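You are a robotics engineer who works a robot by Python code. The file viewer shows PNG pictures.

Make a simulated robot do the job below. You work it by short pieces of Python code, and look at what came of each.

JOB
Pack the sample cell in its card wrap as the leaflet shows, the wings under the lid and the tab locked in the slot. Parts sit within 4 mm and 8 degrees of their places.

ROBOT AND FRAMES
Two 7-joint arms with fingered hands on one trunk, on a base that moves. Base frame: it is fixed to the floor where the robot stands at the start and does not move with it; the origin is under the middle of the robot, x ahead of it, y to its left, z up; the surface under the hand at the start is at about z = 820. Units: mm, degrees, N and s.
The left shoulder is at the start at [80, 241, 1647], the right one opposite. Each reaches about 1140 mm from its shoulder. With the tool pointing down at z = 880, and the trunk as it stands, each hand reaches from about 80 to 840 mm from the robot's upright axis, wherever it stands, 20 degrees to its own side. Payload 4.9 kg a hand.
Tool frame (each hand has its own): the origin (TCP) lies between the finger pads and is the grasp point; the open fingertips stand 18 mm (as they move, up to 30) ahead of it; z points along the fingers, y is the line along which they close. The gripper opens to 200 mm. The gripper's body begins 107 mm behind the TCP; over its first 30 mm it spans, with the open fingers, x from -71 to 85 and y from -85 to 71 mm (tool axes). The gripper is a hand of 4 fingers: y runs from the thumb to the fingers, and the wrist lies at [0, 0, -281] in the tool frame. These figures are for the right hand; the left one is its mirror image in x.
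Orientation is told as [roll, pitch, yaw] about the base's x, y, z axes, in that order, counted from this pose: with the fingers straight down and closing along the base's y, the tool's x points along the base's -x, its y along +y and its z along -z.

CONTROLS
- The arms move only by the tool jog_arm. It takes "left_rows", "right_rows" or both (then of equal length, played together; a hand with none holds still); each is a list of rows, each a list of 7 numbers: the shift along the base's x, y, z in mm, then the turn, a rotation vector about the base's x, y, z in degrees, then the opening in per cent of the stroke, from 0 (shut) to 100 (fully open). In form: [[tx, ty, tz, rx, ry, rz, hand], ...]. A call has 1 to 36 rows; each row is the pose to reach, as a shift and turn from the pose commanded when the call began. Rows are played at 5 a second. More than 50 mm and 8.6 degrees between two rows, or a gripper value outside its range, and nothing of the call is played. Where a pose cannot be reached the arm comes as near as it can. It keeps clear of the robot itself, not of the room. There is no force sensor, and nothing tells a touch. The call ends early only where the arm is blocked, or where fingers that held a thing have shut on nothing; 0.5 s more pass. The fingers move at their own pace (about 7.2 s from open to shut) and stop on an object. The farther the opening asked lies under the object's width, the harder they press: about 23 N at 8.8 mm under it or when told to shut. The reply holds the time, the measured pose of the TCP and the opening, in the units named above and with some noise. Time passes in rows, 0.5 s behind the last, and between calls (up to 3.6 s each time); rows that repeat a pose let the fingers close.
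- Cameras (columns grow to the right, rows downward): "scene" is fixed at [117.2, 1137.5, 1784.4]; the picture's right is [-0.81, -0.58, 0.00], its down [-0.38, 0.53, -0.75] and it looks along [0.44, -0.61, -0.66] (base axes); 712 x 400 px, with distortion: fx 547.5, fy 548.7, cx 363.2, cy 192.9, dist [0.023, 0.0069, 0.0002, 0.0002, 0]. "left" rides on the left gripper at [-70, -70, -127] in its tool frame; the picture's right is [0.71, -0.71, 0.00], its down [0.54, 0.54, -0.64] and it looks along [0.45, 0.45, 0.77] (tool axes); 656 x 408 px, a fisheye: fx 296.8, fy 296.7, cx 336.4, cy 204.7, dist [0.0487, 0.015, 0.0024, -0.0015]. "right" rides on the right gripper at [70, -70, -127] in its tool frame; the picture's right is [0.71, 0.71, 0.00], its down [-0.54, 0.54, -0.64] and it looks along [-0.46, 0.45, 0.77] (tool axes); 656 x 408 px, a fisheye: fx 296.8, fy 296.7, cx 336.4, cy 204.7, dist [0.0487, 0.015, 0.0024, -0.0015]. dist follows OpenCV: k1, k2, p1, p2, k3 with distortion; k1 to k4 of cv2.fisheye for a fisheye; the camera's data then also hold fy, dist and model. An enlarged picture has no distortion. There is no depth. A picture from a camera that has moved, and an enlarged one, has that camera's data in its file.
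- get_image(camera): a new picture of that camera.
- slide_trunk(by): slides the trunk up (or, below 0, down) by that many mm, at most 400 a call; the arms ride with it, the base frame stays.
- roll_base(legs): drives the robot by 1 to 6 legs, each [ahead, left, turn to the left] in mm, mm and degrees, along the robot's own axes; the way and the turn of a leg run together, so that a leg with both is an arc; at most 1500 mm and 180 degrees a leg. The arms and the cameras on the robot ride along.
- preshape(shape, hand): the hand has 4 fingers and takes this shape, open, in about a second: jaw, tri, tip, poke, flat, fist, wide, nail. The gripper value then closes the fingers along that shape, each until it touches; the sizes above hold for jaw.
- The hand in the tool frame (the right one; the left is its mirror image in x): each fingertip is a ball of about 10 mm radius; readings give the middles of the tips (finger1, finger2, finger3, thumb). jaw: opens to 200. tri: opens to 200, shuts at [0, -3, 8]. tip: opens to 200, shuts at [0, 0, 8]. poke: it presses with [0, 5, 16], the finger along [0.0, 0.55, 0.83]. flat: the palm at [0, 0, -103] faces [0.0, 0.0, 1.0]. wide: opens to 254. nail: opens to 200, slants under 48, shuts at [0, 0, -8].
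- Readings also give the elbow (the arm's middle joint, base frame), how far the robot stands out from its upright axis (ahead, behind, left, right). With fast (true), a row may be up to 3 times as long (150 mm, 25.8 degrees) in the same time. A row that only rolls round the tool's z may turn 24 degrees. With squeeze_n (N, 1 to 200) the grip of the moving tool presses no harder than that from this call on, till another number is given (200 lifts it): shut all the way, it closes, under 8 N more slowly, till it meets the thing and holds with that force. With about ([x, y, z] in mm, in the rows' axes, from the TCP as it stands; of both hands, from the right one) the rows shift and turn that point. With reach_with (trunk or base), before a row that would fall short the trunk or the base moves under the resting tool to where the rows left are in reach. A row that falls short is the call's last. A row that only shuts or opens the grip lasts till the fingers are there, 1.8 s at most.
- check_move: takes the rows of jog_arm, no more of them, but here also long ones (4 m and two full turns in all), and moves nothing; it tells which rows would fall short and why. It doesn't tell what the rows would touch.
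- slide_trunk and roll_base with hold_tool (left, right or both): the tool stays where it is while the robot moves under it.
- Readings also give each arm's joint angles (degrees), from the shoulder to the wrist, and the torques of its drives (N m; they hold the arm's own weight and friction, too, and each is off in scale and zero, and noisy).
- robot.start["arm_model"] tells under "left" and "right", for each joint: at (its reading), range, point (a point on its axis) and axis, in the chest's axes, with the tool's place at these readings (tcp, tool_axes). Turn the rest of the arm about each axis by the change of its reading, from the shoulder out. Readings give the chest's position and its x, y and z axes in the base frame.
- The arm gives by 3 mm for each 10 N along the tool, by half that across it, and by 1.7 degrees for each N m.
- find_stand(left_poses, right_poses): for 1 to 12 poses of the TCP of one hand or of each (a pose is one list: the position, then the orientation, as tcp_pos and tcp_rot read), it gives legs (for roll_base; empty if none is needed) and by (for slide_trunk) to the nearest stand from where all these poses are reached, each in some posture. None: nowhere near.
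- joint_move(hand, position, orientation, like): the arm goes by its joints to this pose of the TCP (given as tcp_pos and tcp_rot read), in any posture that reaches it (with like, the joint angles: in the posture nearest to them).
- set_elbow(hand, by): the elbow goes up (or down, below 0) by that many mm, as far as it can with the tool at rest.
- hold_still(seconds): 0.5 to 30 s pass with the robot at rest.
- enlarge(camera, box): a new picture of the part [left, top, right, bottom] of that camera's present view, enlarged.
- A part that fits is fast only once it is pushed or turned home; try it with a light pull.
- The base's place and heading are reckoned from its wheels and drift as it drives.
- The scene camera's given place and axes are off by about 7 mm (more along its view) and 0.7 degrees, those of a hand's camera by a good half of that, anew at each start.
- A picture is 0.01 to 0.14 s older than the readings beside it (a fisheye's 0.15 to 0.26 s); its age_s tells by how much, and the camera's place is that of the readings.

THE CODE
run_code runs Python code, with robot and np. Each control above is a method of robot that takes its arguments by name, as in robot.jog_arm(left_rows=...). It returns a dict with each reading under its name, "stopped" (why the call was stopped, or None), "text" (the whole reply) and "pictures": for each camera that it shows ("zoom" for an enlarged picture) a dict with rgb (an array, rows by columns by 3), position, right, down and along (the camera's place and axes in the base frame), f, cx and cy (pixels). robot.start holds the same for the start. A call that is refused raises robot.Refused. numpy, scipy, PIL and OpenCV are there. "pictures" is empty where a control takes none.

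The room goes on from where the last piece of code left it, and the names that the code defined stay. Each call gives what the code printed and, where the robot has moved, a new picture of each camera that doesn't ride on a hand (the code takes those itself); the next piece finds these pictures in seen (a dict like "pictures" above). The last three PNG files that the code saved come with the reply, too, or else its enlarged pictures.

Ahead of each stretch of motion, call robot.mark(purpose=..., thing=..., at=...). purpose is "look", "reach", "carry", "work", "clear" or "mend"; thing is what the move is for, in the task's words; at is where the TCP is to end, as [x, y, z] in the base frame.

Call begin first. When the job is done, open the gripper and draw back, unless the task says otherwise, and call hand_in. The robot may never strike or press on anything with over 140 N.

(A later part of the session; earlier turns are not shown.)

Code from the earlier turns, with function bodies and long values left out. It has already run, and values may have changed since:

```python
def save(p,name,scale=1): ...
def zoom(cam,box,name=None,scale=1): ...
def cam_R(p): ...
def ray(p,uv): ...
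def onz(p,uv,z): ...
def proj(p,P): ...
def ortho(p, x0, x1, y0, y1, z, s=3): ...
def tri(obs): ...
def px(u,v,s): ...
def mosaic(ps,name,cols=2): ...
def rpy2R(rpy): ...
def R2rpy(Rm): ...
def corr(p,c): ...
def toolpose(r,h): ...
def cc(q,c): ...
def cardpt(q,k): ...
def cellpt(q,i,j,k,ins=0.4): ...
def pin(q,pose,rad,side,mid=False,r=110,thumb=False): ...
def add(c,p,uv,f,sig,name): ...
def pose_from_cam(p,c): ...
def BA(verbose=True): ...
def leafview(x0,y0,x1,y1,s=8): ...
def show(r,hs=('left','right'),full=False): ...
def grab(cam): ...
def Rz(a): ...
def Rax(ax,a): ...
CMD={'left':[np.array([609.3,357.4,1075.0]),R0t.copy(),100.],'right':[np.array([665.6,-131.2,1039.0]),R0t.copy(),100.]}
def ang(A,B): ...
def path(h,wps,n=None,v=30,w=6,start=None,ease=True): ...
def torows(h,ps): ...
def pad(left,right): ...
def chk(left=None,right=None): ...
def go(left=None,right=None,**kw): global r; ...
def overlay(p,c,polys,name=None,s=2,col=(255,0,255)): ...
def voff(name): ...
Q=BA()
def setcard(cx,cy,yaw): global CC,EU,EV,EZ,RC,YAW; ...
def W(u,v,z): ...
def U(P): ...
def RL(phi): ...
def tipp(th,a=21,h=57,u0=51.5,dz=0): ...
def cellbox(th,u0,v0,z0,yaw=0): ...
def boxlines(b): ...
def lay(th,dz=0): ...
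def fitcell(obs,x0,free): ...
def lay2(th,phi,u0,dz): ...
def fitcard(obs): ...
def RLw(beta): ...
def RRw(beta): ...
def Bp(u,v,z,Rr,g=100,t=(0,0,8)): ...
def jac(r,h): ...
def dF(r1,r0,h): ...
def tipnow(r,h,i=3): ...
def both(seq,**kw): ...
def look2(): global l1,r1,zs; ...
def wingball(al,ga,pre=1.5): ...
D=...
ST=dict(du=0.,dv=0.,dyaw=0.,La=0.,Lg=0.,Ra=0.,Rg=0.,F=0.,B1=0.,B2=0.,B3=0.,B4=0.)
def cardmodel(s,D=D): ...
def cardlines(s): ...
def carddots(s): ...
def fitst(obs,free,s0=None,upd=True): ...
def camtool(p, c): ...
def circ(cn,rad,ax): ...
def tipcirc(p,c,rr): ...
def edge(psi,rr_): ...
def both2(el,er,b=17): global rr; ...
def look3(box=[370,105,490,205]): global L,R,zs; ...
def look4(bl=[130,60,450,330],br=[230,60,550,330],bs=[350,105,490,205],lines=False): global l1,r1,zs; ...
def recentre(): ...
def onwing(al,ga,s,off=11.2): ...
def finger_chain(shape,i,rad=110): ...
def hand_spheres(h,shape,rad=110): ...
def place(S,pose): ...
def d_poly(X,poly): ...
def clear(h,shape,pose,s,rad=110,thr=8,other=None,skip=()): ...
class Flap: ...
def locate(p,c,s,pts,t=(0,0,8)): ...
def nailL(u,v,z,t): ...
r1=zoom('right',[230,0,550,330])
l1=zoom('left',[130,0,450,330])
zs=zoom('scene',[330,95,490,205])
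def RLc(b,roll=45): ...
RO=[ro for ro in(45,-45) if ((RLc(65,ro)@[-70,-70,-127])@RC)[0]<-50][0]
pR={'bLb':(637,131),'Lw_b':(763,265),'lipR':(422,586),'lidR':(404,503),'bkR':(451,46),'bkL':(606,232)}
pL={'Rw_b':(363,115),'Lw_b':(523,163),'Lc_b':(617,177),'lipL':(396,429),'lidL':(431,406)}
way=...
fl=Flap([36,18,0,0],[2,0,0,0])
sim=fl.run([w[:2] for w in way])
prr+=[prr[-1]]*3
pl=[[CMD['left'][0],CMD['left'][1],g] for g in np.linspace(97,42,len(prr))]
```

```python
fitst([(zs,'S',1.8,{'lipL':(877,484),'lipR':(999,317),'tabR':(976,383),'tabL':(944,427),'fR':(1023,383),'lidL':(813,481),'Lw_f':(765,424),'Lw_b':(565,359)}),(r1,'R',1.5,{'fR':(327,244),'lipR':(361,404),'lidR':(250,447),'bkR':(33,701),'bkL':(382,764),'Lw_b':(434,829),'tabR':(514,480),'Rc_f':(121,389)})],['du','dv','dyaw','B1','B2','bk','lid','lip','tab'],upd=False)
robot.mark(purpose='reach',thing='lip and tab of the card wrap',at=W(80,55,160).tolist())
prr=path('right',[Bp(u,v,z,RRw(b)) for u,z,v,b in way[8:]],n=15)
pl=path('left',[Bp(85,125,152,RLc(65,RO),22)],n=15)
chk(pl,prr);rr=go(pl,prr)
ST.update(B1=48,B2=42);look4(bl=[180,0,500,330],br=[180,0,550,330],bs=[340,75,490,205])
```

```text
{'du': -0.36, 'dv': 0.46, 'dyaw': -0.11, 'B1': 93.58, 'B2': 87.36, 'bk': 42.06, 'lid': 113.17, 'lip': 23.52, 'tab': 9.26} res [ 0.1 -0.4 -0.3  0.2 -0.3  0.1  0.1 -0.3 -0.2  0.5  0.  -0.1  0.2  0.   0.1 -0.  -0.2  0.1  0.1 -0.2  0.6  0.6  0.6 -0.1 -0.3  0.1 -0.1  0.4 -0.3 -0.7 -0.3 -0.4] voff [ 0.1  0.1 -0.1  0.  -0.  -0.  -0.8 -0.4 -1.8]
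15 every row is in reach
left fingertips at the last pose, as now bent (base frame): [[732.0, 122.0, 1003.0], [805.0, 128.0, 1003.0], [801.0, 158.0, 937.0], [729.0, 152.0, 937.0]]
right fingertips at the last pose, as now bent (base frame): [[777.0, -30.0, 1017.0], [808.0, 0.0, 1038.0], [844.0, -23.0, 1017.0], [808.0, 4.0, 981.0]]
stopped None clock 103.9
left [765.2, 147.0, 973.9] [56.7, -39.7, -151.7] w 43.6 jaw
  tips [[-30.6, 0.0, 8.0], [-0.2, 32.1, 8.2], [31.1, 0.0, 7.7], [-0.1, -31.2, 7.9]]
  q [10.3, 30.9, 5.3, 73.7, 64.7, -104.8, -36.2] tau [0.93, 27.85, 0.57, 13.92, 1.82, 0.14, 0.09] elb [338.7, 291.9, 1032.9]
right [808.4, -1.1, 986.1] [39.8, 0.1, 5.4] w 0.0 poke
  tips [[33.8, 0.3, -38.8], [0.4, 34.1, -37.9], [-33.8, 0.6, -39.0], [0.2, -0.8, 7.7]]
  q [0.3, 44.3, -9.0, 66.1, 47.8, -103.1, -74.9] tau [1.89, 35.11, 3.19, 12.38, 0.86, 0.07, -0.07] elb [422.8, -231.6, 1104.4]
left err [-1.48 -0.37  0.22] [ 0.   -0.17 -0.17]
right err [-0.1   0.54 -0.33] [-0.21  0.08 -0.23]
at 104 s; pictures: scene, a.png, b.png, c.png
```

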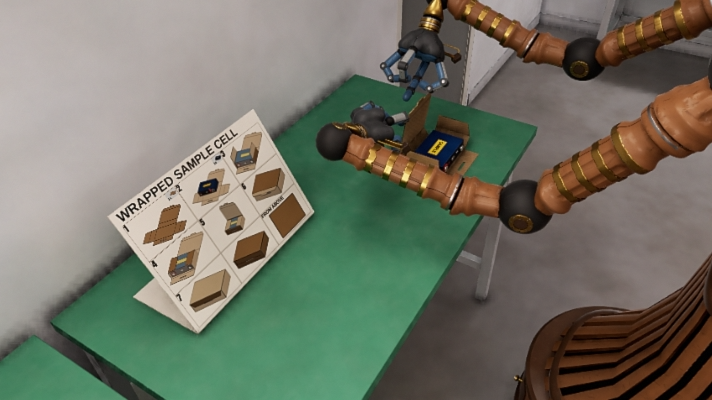

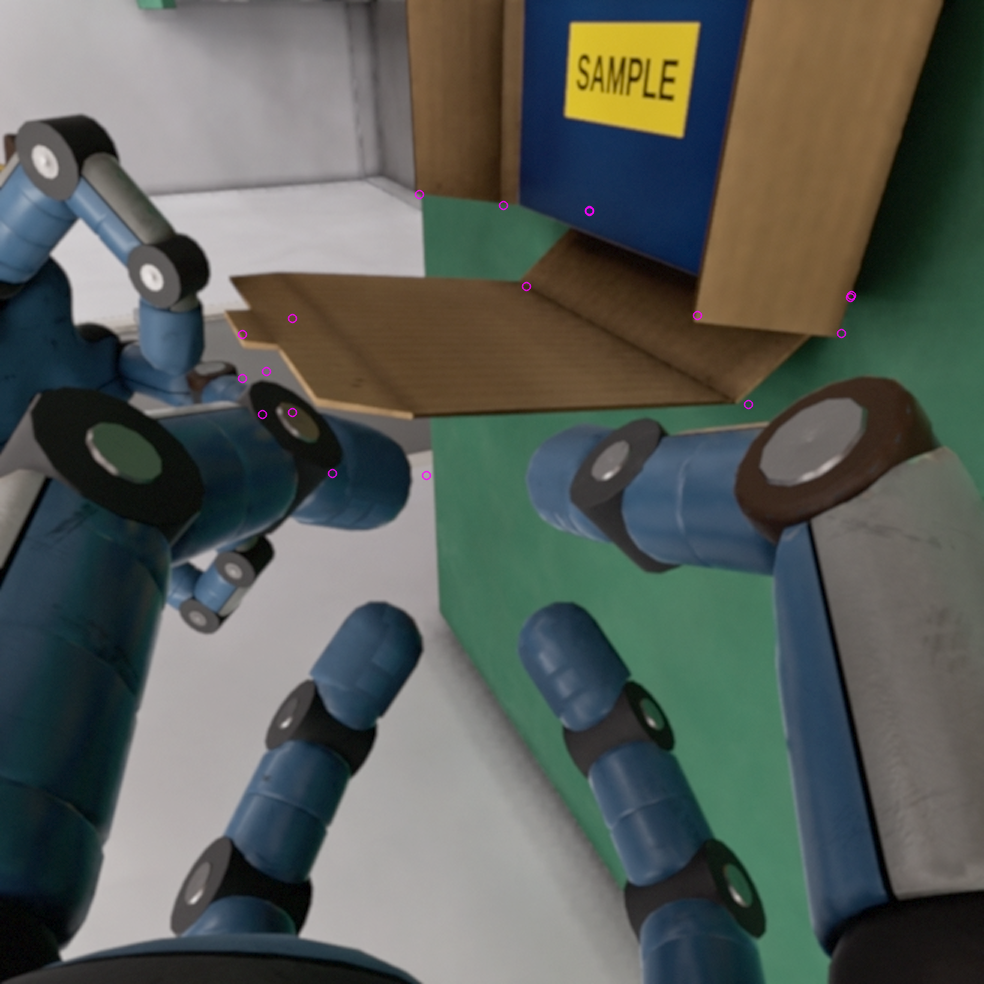

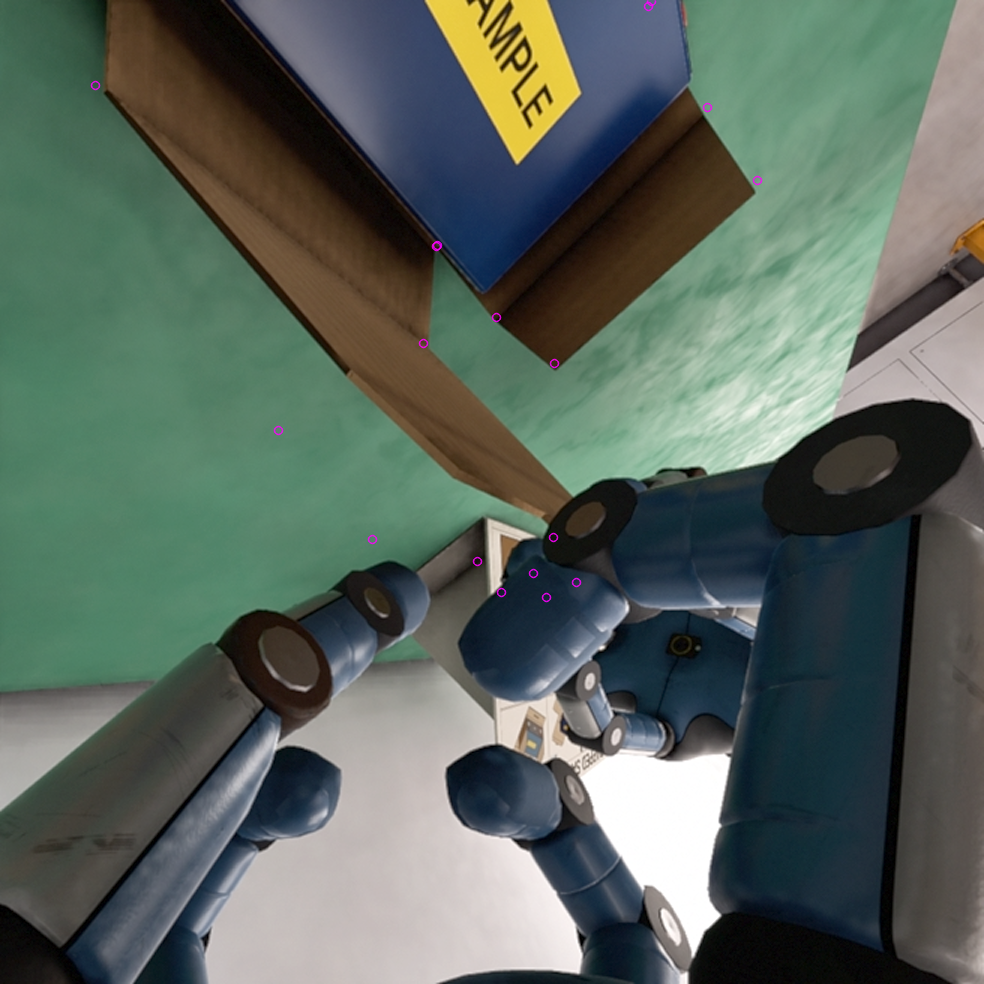

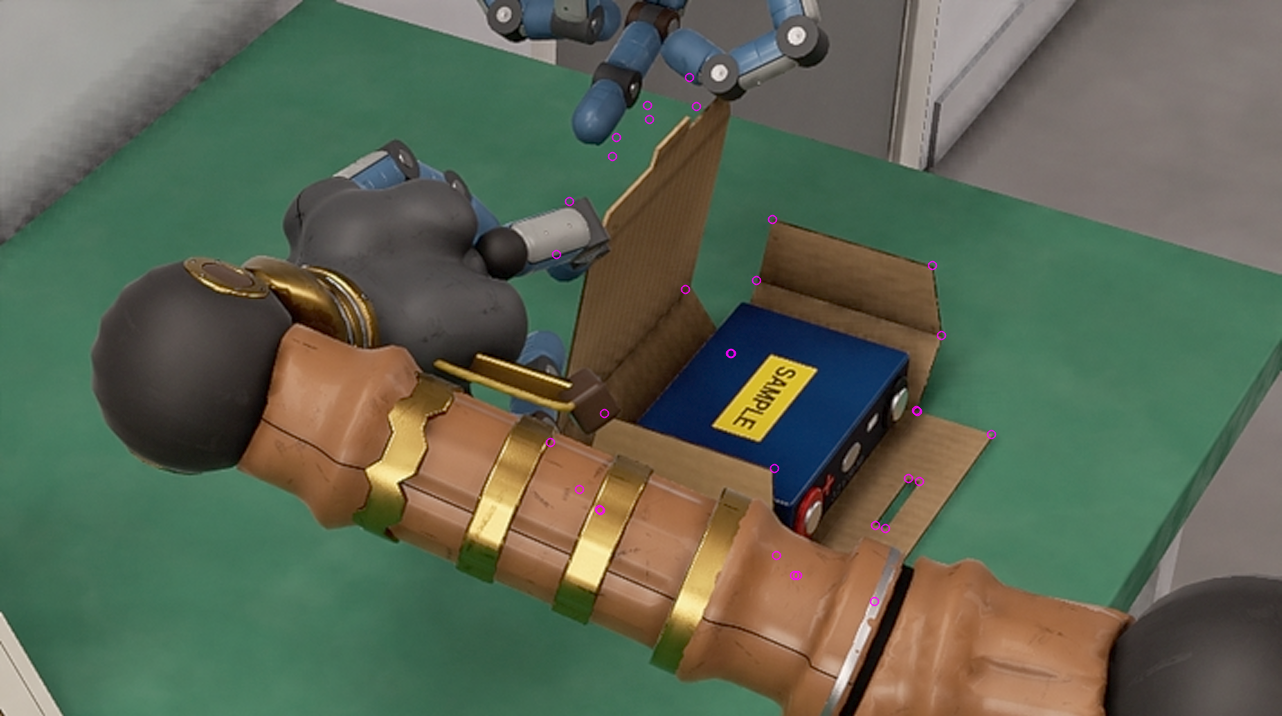

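```python
D.update(bk=43.2,lid=113.2,lv=79)
pR={'bLb':(436,252),'Lw_b':(557,369),'Lw_f':(756,192),'lipR':(456,474),'lidR':(348,373),'bkR':(105,93),'bkL':(429,345)};pL={'Rw_b':(415,195),'Lw_b':(695,321),'Lc_b':(834,336),'lipL':(318,402),'lidL':(413,415),'lipR':(229,277),'lidR':(281,273),'tabR':(224,311),'tabL':(245,345),'bkL':(738,402),'bkR':(521,281)}
fitst([(zs,'S',1.8,{'tabR':(689,117),'tabL':(655,151),'fR':(992,434),'Rw_b':(773,220),'Rw_f':(934,265)}),(r1,'R',1.5,pR),(l1,'L',1.5,pL)],['du','dv','dyaw','B1','B2','B3','La','Ra'])
recentre();locate(l1,'L',1.5,pL);locate(r1,'R',1.5,pR)
m=cardmodel(ST);print([U(m[k]) for k in('bkL','lidL','lipL','tabL')])
```

```text
{'du': 0.05, 'dv': -0.01, 'dyaw': -0.22, 'B1': 50.91, 'B2': 47.03, 'B3': 0.25, 'La': 48.5, 'Ra': 50.03} res [-0.5  0.2  1.  -0.6 -0.2  0.5  0.2 -0.6 -0.6  0.2  1.1 -0.4 -0.8  0.2 -0.4 -0.2  0.4  0.2 -0.4 -0.6  0.  -0.7 -0.1  1.1 -0.2 -0.3 -0.  -0.4  0.4  0.  -0.3 -0.3  1.1
  0.1 -0.4  0.5  0.1  0.1  0.3  0.5 -0.2 -0.4  0.4 -0.4 -0.9  0.5] voff [ 0.2  0.   0.1 -0.8  1.9 -1.1 -0.8 -2.  -1.4]
left true [ 83.97 125.55 151.59] cmd [ 84.47 125.34 152.  ] diff [-0.5   0.22 -0.41] res [-0.2 -0.3 -0.1 -0.4  0.3  0.  -0.3 -0.3  1.1  0.1 -0.4  0.5  0.2  0.1  0.4  0.6 -0.1 -0.4  0.3 -0.5 -1.   0.5]
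right true [111.09 -16.88 161.29] cmd [112.01 -14.56 162.  ] diff [-0.92 -2.32 -0.71] res [ 1.1 -0.3 -0.8  0.3 -0.4 -0.1  0.4  0.2 -0.4 -0.5  0.1 -0.7 -0.1  1.2]
[array([81.74, 79.  , 34.03]), array([ 66.1 ,  79.  , 146.14]), array([ 62.75,  66.5 , 169.41]), array([ 61.43,  17.2 , 178.61])]
at 104 s; pictures: none, as the robot has not moved
```

```python
LD=98.;O=np.array([66.6,146.2])
def fr(s,nn,o=None,a=None):
    a=np.radians(LD if a is None else a);return (O if o is None else o)+s*np.array([np.cos(a),np.sin(a)])+nn*np.array([-np.sin(a),np.cos(a)])
def clampP(s,v,g): p=fr(s,0);return Bp(p[0]+.5,v,p[1]+.4,Rax(EV,-(LD-90))@RLc(65,RO),g)
CMD['right'][0]=CMD['right'][0]+RC@[-.8,-1.5,-.5]
def wipeP(rho,phi,s0=23.5,v=-3,b=42): p=fr(s0+rho*np.cos(np.radians(phi)),rho*np.sin(np.radians(phi)));return Bp(p[0],v,p[1],RRw(b))
pl=path('left',[clampP(7.5,100,20),clampP(7.5,55,16)],n=8)+[clampP(7.5,55,0)]*2
prr=path('right',[wipeP(22,-70)],n=8)
print(clear('left','jaw',pl[-1],ST,rad=15.3,other=('right','poke',wipeP(14,90),0),thr=3))
chk(pl,prr);rr=go(pl,prr,squeeze_n=20);rc=rr
look4(bl=[200,60,400,260],br=[280,100,460,280],bs=[385,80,455,135])
```

```text
['f3.1-lid 2', 'f3.2-lid 1', 'th.1-lid 1', 'th.2-lid -1', 'f1.1-lip -0', 'f1.2-lip -2', 'f2.1-lip 1', 'f2.2-lip 0', 'f3.1-lip 1', 'f3.2-lip 0', 'th.1-lip -1', 'th.2-lip -2']
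10 every row is in reach
left fingertips at the last pose, as now bent (base frame): [[731.0, 57.0, 989.0], [775.0, 61.0, 995.0], [778.0, 80.0, 955.0], [735.0, 76.0, 949.0]]
right fingertips at the last pose, as now bent (base frame): [[747.0, -21.0, 1034.0], [778.0, 8.0, 1056.0], [815.0, -14.0, 1034.0], [778.0, 14.0, 999.0]]
stopped None clock 107.8
left [753.5, 73.7, 974.7] [60.3, -32.5, -153.7] w 4.6 jaw
  tips [[-10.1, -0.2, 7.6], [1.8, 10.6, 8.0], [11.3, 0.0, 7.1], [0.3, -10.1, 7.2]]
  q [5.0, 25.3, 3.8, 82.6, 64.6, -97.0, -37.7] tau [2.35, 25.78, 1.26, 13.91, 1.59, 0.32, 0.09] elb [308.5, 263.4, 1011.6]
right [779.6, 8.2, 1005.7] [41.6, 0.2, 5.3] w 0.0 poke
  tips [[33.8, 0.3, -38.8], [0.4, 34.1, -37.9], [-33.8, 0.6, -39.0], [0.2, -0.8, 7.7]]
  q [-0.2, 40.6, -8.1, 74.5, 49.4, -105.8, -70.6] tau [2.25, 33.52, 1.17, 12.78, 0.95, 0.2, -0.06] elb [403.9, -235.4, 1081.3]
left err [-1.04 -1.87 -0.98] [-0.05  0.06  0.17]
right err [1.31 1.3  1.66] [-0.42  0.16 -0.11]
at 108 s; pictures: scene, a.png, b.png, c.png
```

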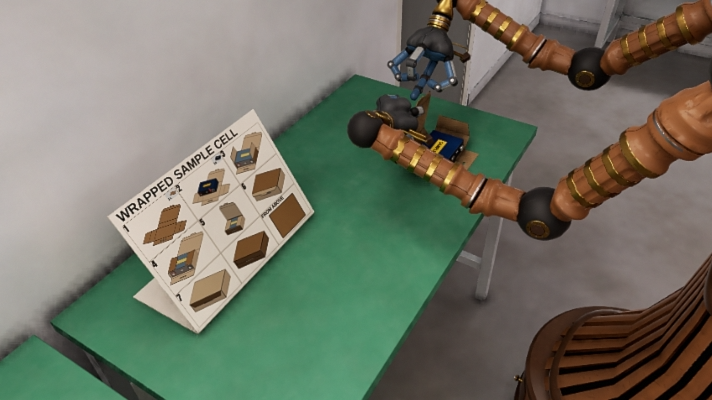

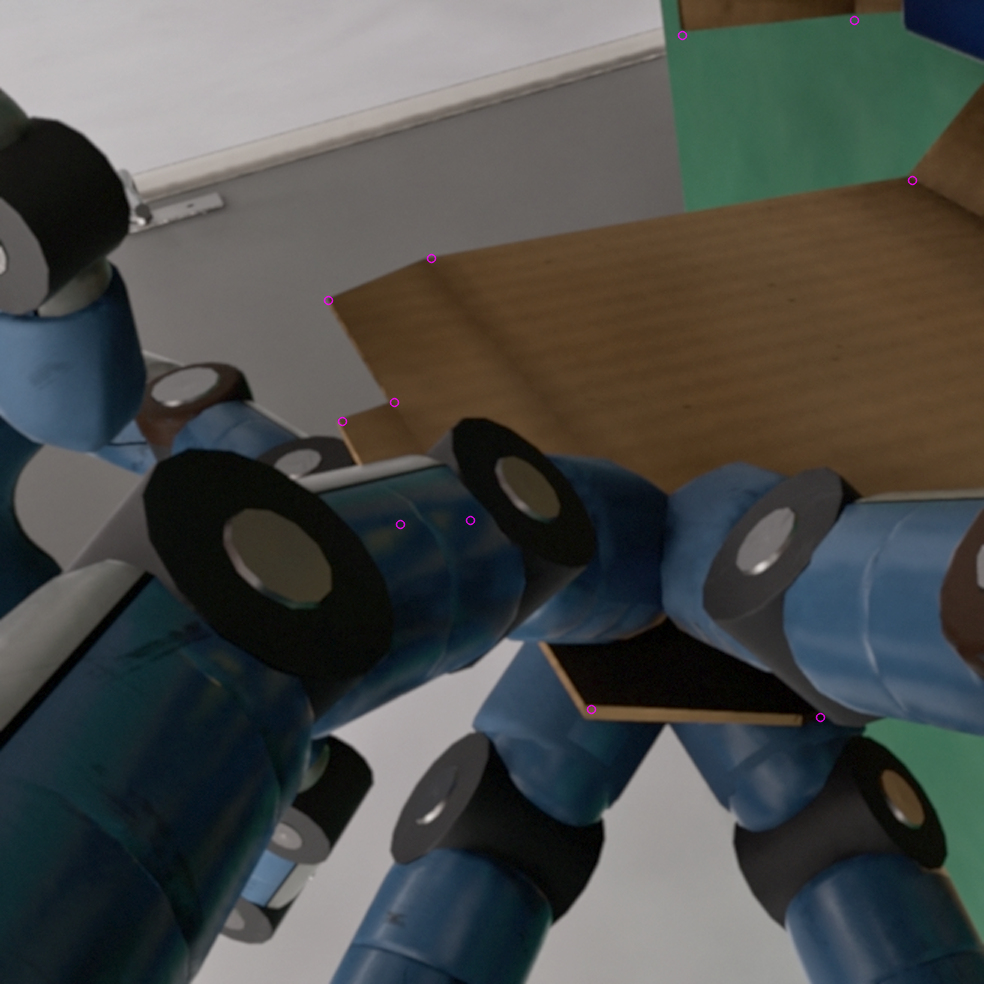

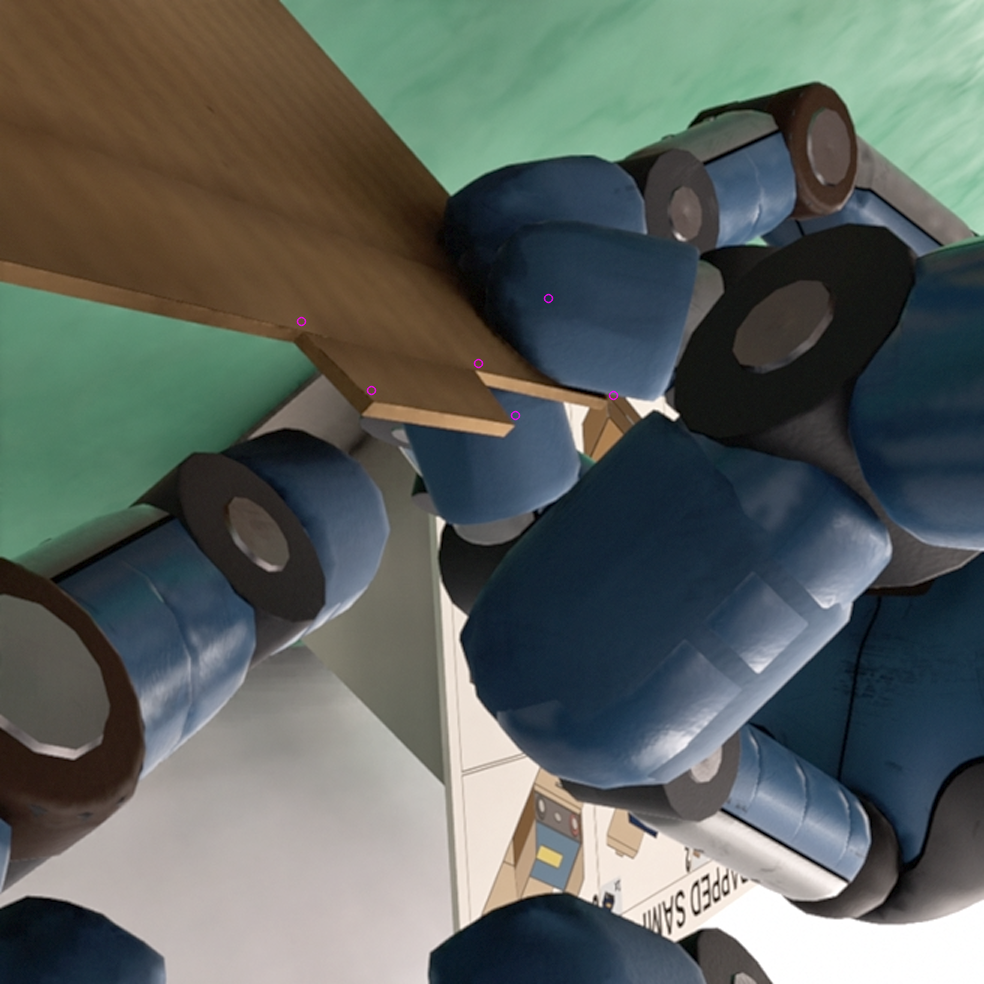

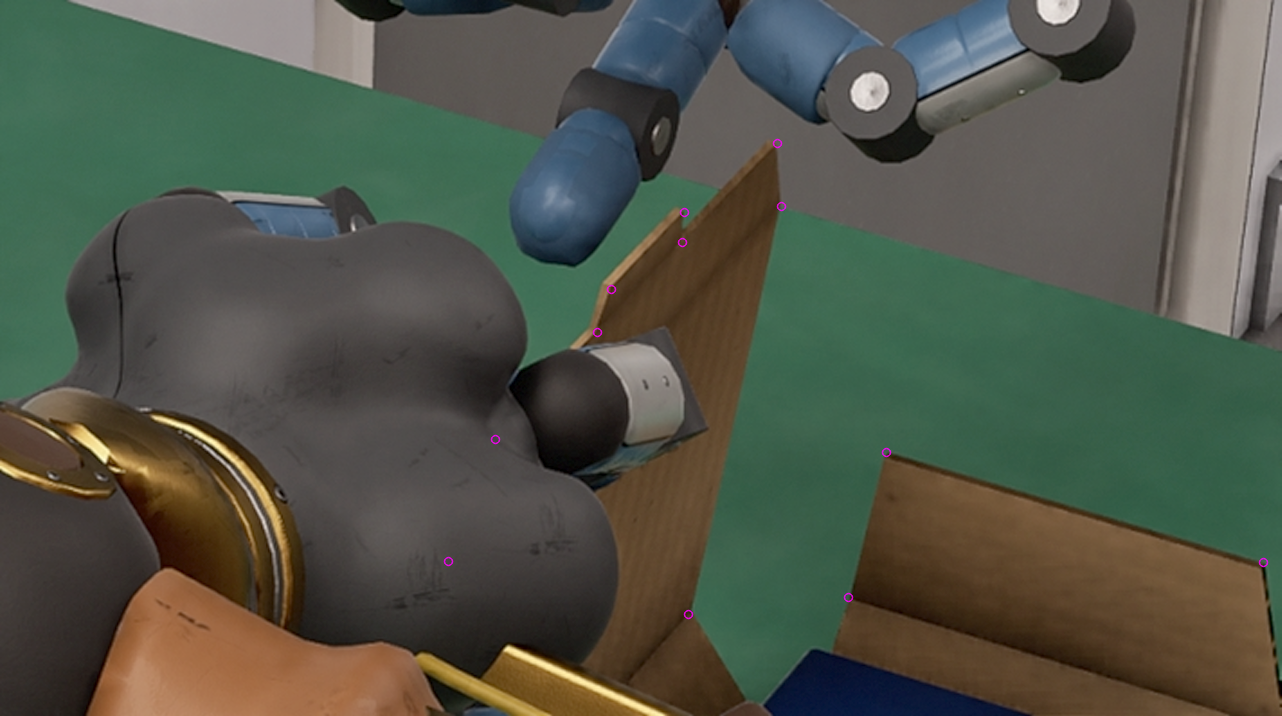

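```python
locate(r1,'R',1.5,{'tabR0':(305,331),'tabR':(372,402),'tabL':(515,425),'tabL0':(482,371)})
q=corr(zs,cc(Q,'S'));print((proj(q,CMD['right'][0]+CMD['right'][1]@[0,0,8])+.5)*1.8)
robot.mark(purpose='work',thing='tab of the card wrap',at=wipeP(14,90)[0].tolist())
rr=go(None,[wipeP(*a) for a in[(18,-62),(15,-50),(14.5,-32),(14.5,-14),(14.5,4),(14.5,22)]]);print(tipnow(rr,'right'),dF(rr,rc,'right'))
def look5(bl=[200,60,400,260],br=[280,100,460,280],bs=[400,80,450,120]):
    global l1,r1,zs
    l1=zoom('left',bl);r1=zoom('right',br);zs=zoom('scene',bs)
    mosaic([overlay(l1,'L',carddots(ST),s=1),overlay(r1,'R',carddots(ST),s=1)],'a.png');overlay(zs,'S',carddots(ST),'c.png',1.5)
ST.update(B4=70);look5()
```

```text
right true [ 82.68  -2.65 179.57] cmd [ 82.75  -3.   179.8 ] diff [-0.08  0.35 -0.23] res [-0.1  0.1  0.2 -0.1  0.2 -0.1 -0.3  0.1]
[[563.09 213.17]]
stopped None clock 109.5
right [753.2, 5.2, 1008.0] [41.8, 0.1, 5.1] w 0.0 poke
  tips [[33.8, 0.3, -38.8], [0.4, 34.1, -37.9], [-33.8, 0.6, -39.0], [-0.3, 3.5, 7.3]]
  q [0.2, 37.2, -8.0, 81.0, 49.8, -108.0, -68.3] tau [1.4, 30.87, 2.12, 11.54, 0.59, -0.26, -0.08] elb [382.1, -236.3, 1064.3]
right err [1.47 0.81 1.73] [-0.21  0.08 -0.31]
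[ 57.95  -0.21 186.59] [0.96 0.06 2.64]
at 109 s; pictures: scene, a.png, c.png
```

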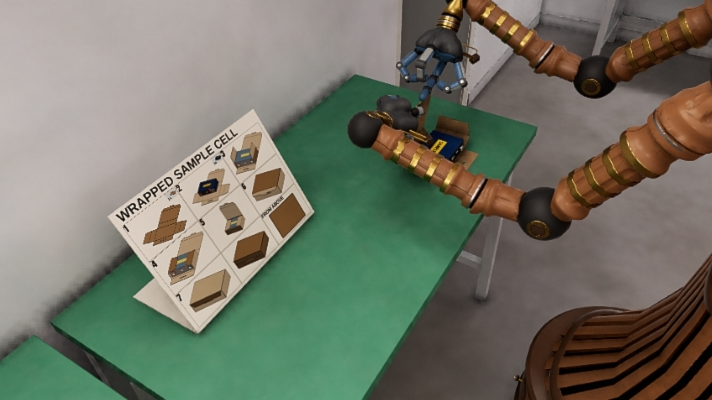

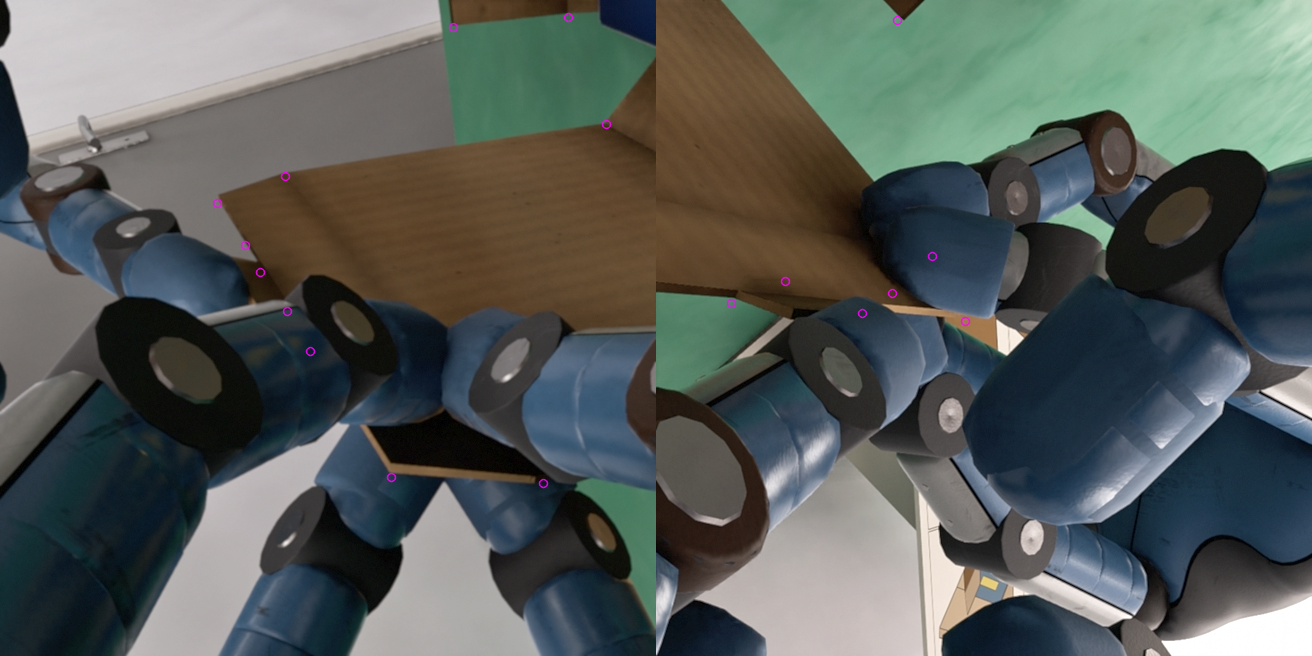

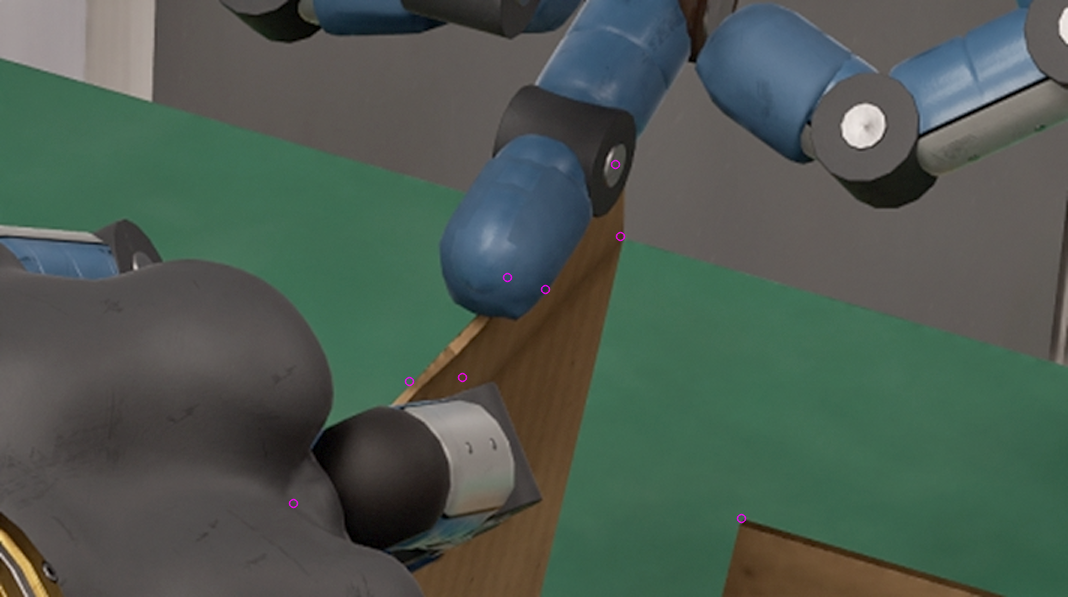

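```python
l1=zoom('left',[250,110,320,170]);r1=zoom('right',[295,160,365,215]);zs=zoom('scene',[412,88,436,104])
def br(p,g=.55): return {'rgb':(255*(np.asarray(p['rgb'])/255.)**g).astype(np.uint8)}
mosaic([br(l1),br(r1)],'a.png');save(br(zs),'c.png',1.3)
```

```text
at 109 s; pictures: a.png, c.png
```

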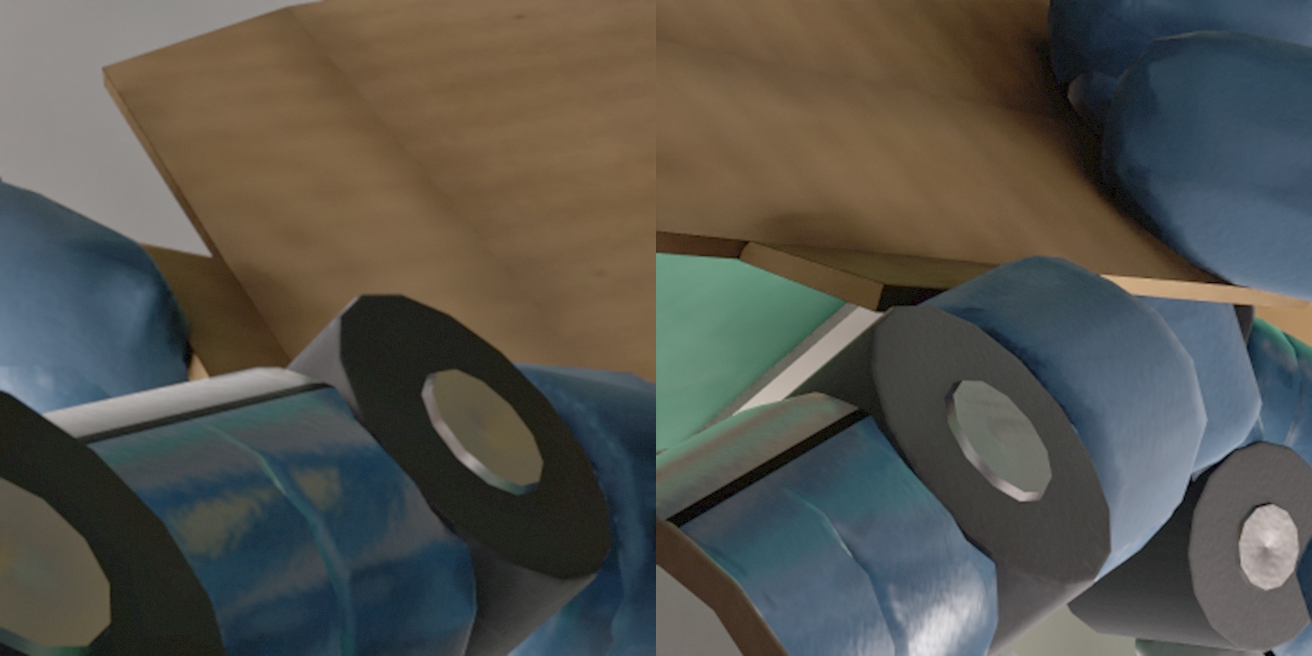

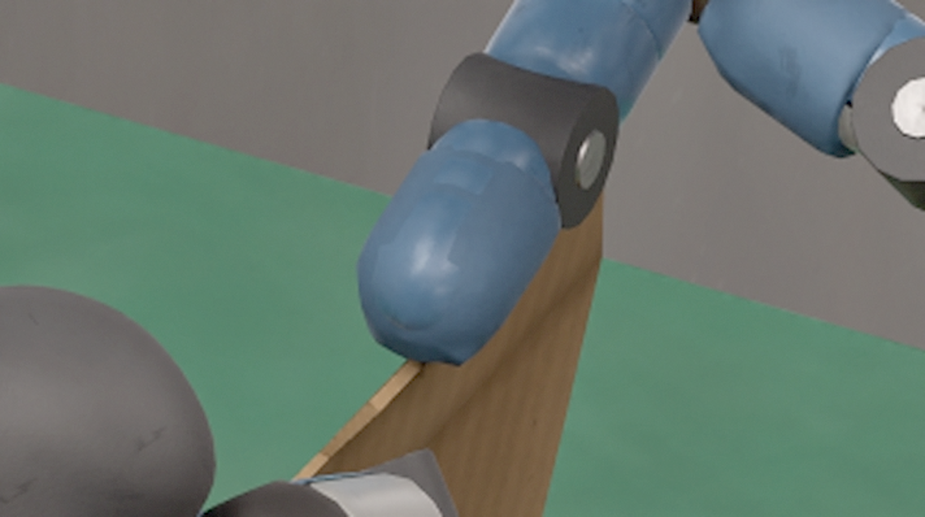

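```python
print(U(CMD['right'][0]+CMD['right'][1]@[0,0,8]))
def wp(u,z,v=-3,b=42): return Bp(u,v,z,RRw(b))
rr=go(None,[wp(55.8,180),wp(55,177.5),wp(53.5,175),wp(51.5,173)]);print(tipnow(rr,'right'),dF(rr,rc,'right'))
def look6():
    global l1,r1,zs
    l1=zoom('left',[240,95,320,170]);r1=zoom('right',[280,150,380,230]);zs=zoom('scene',[408,86,446,110])
    mosaic([overlay(l1,'L',carddots(ST),s=1),overlay(r1,'R',carddots(ST),s=1)],'a.png');overlay(zs,'S',carddots(ST),'c.png',1.3)
ST.update(B4=90);look6()
```

```text
[ 56.08  -3.   182.03]
stopped None clock 110.8
right [748.4, 3.9, 999.2] [41.8, 0.0, 5.2] w 0.0 poke
  tips [[33.8, 0.3, -38.8], [0.4, 34.1, -37.9], [-33.8, 0.6, -39.0], [-0.4, 1.4, 6.9]]
  q [0.3, 36.3, -8.1, 81.4, 49.6, -107.6, -68.8] tau [2.03, 27.86, 1.22, 10.26, 0.19, -0.36, -0.05] elb [380.1, -238.7, 1059.1]
right err [ 1.23 -0.06  1.95] [-0.2  -0.02 -0.21]
[ 53.14  -2.88 176.69] [0.86 0.03 6.1 ]
at 112 s; pictures: scene, a.png, c.png
```

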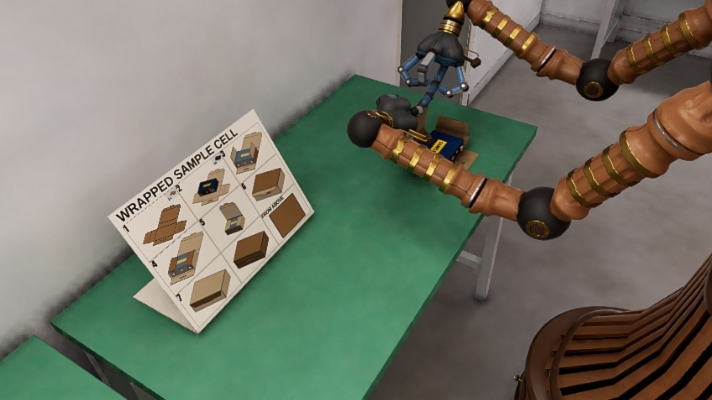

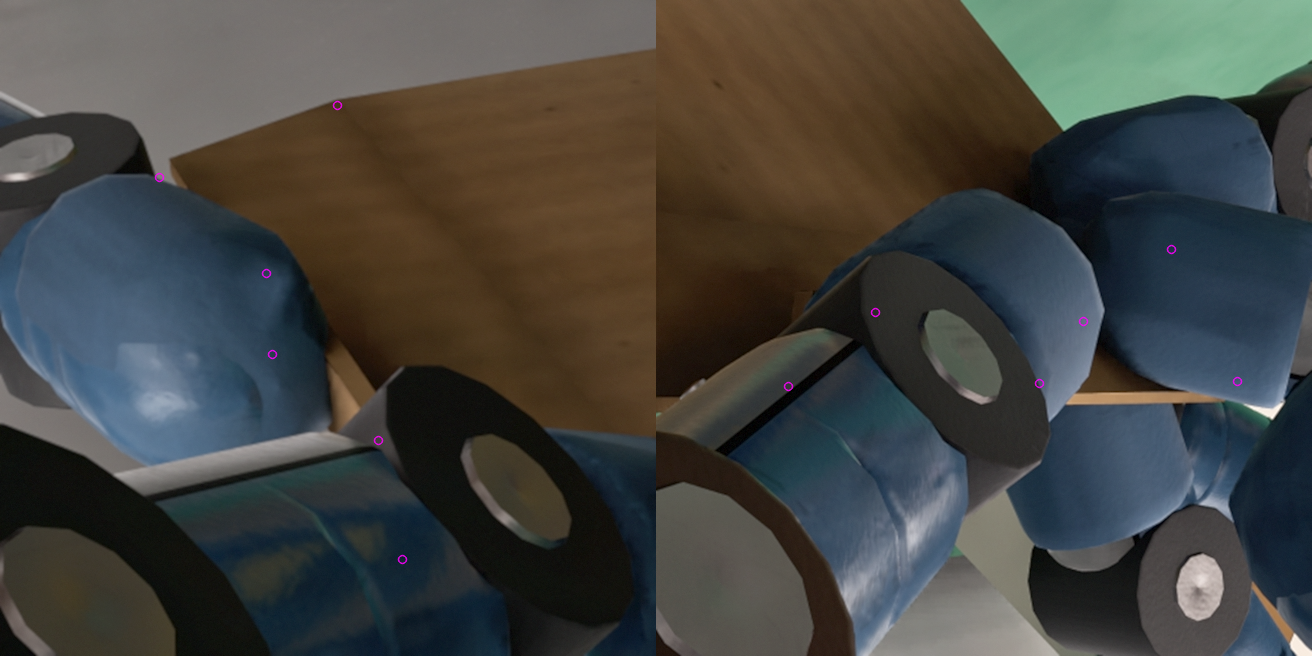

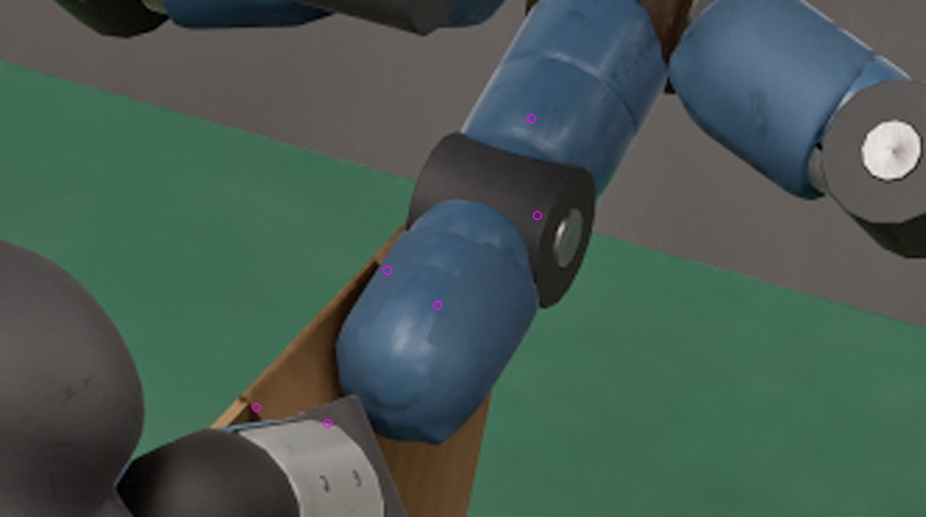

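```python
rr=go(None,[wp(51.2,170),wp(51.8,167.5),wp(53,165),wp(54,163.5)]);print(tipnow(rr,'right'),dF(rr,rc,'right'))
ST.update(B4=140)
def look6():
    global l1,r1,zs
    l1=zoom('left',[240,95,340,175]);r1=zoom('right',[270,150,380,240]);zs=zoom('scene',[408,88,446,116])
    overlay(l1,'L',carddots(ST),'a.png',s=1.3);overlay(r1,'R',carddots(ST),'b.png',s=1.3);overlay(zs,'S',carddots(ST),'c.png',1.3)
look6()
```

```text
stopped None clock 113.5
right [749.5, 4.1, 989.0] [41.8, 0.1, 5.3] w 0.0 poke
  tips [[33.8, 0.3, -38.8], [0.4, 34.1, -37.9], [-33.8, 0.6, -39.0], [-0.2, 3.4, 7.1]]
  q [0.4, 35.9, -8.2, 80.4, 49.5, -106.7, -69.9] tau [1.58, 30.68, 2.34, 12.26, 0.3, 1.03, -0.08] elb [375.2, -237.4, 1059.6]
right err [-0.16 -0.09  1.25] [-0.21  0.08 -0.11]
[ 54.04  -1.16 167.67] [-3.44 -1.21  3.67]
at 114 s; pictures: scene, a.png, b.png, c.png
```

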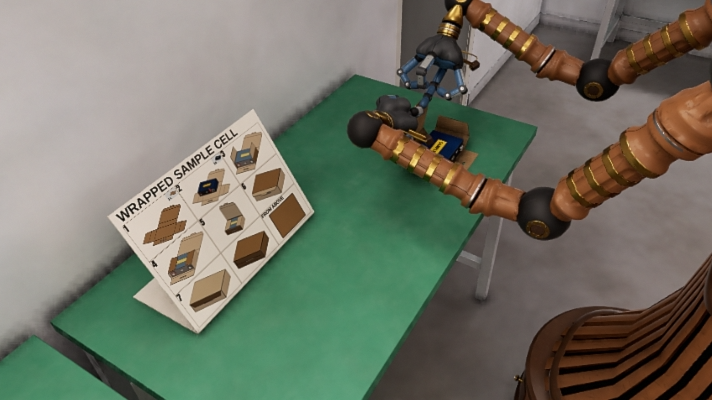

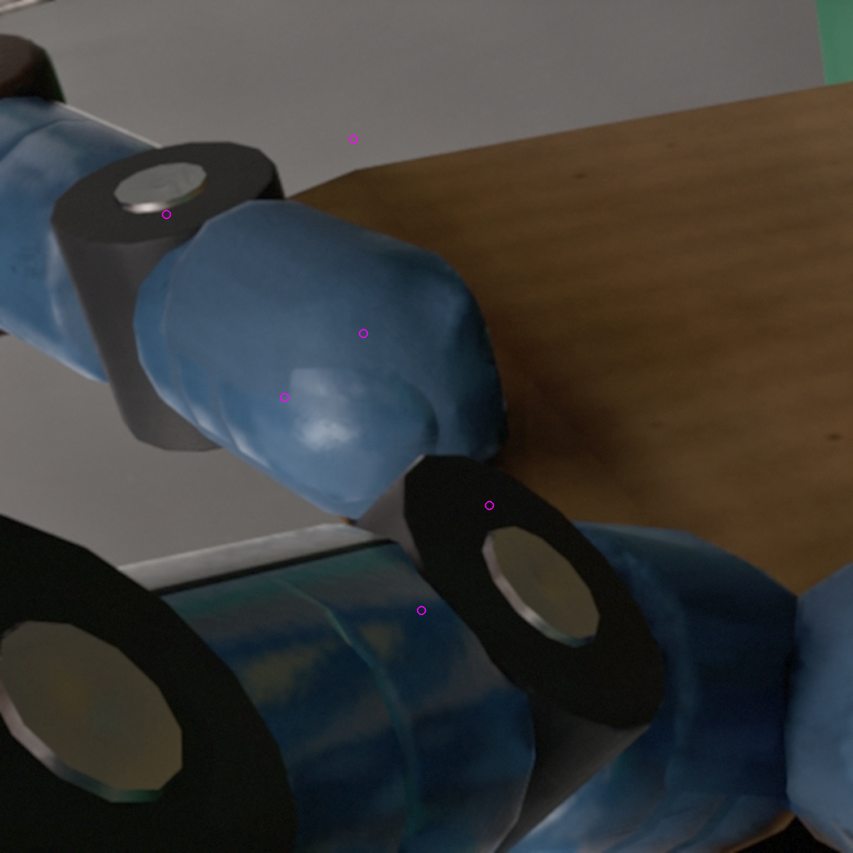

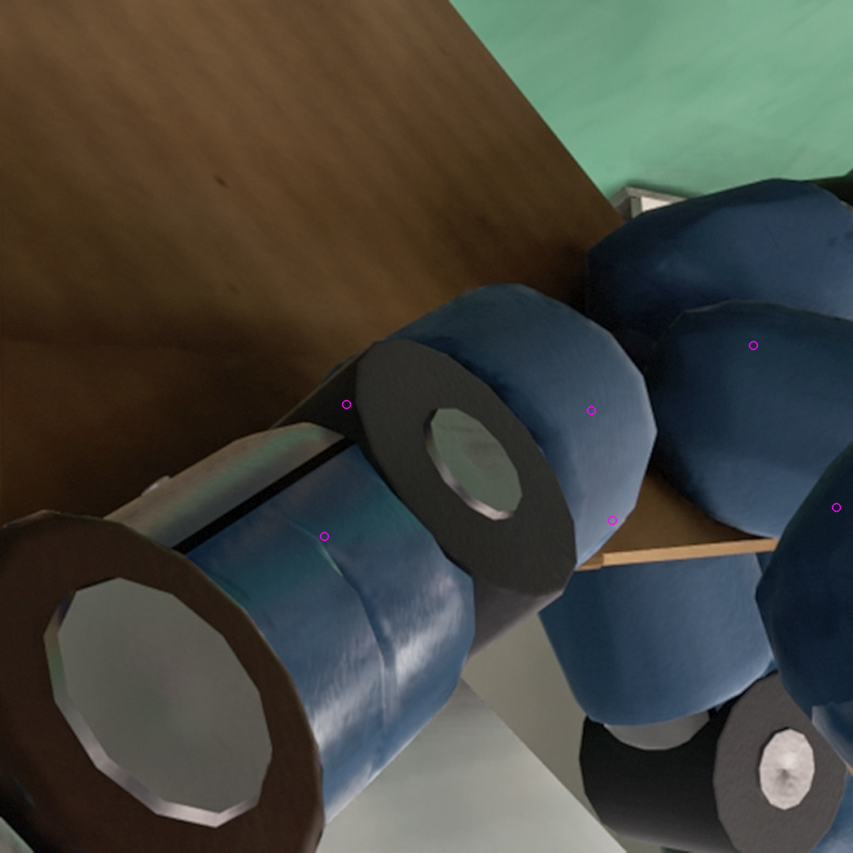

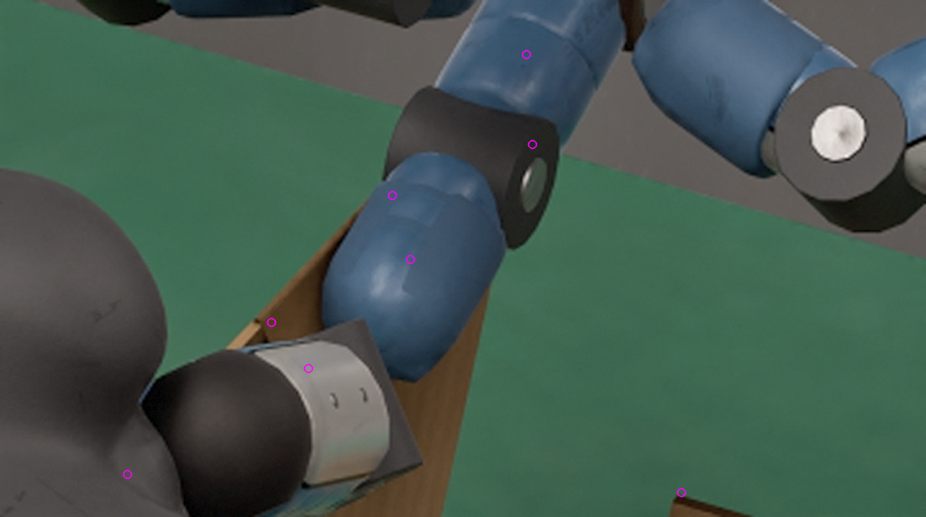

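```python
rr=go(None,[wp(48,166),wp(42,174),wp(41,183)])
ST.update(B4=90);look6()
```

```text
stopped None clock 115.0
right [736.7, 5.7, 1008.9] [41.8, 0.0, 5.1] w 0.0 poke
  tips [[33.8, 0.3, -38.8], [0.4, 34.1, -37.9], [-33.8, 0.6, -39.0], [0.0, -0.5, 7.1]]
  q [0.3, 35.2, -8.0, 84.5, 50.0, -108.9, -67.3] tau [0.79, 29.59, 1.82, 11.66, 1.01, 0.34, 0.1] elb [370.9, -238.2, 1055.1]
right err [-0.02  2.73  1.65] [-0.2  -0.02 -0.31]
at 115 s; pictures: scene, a.png, b.png, c.png
```

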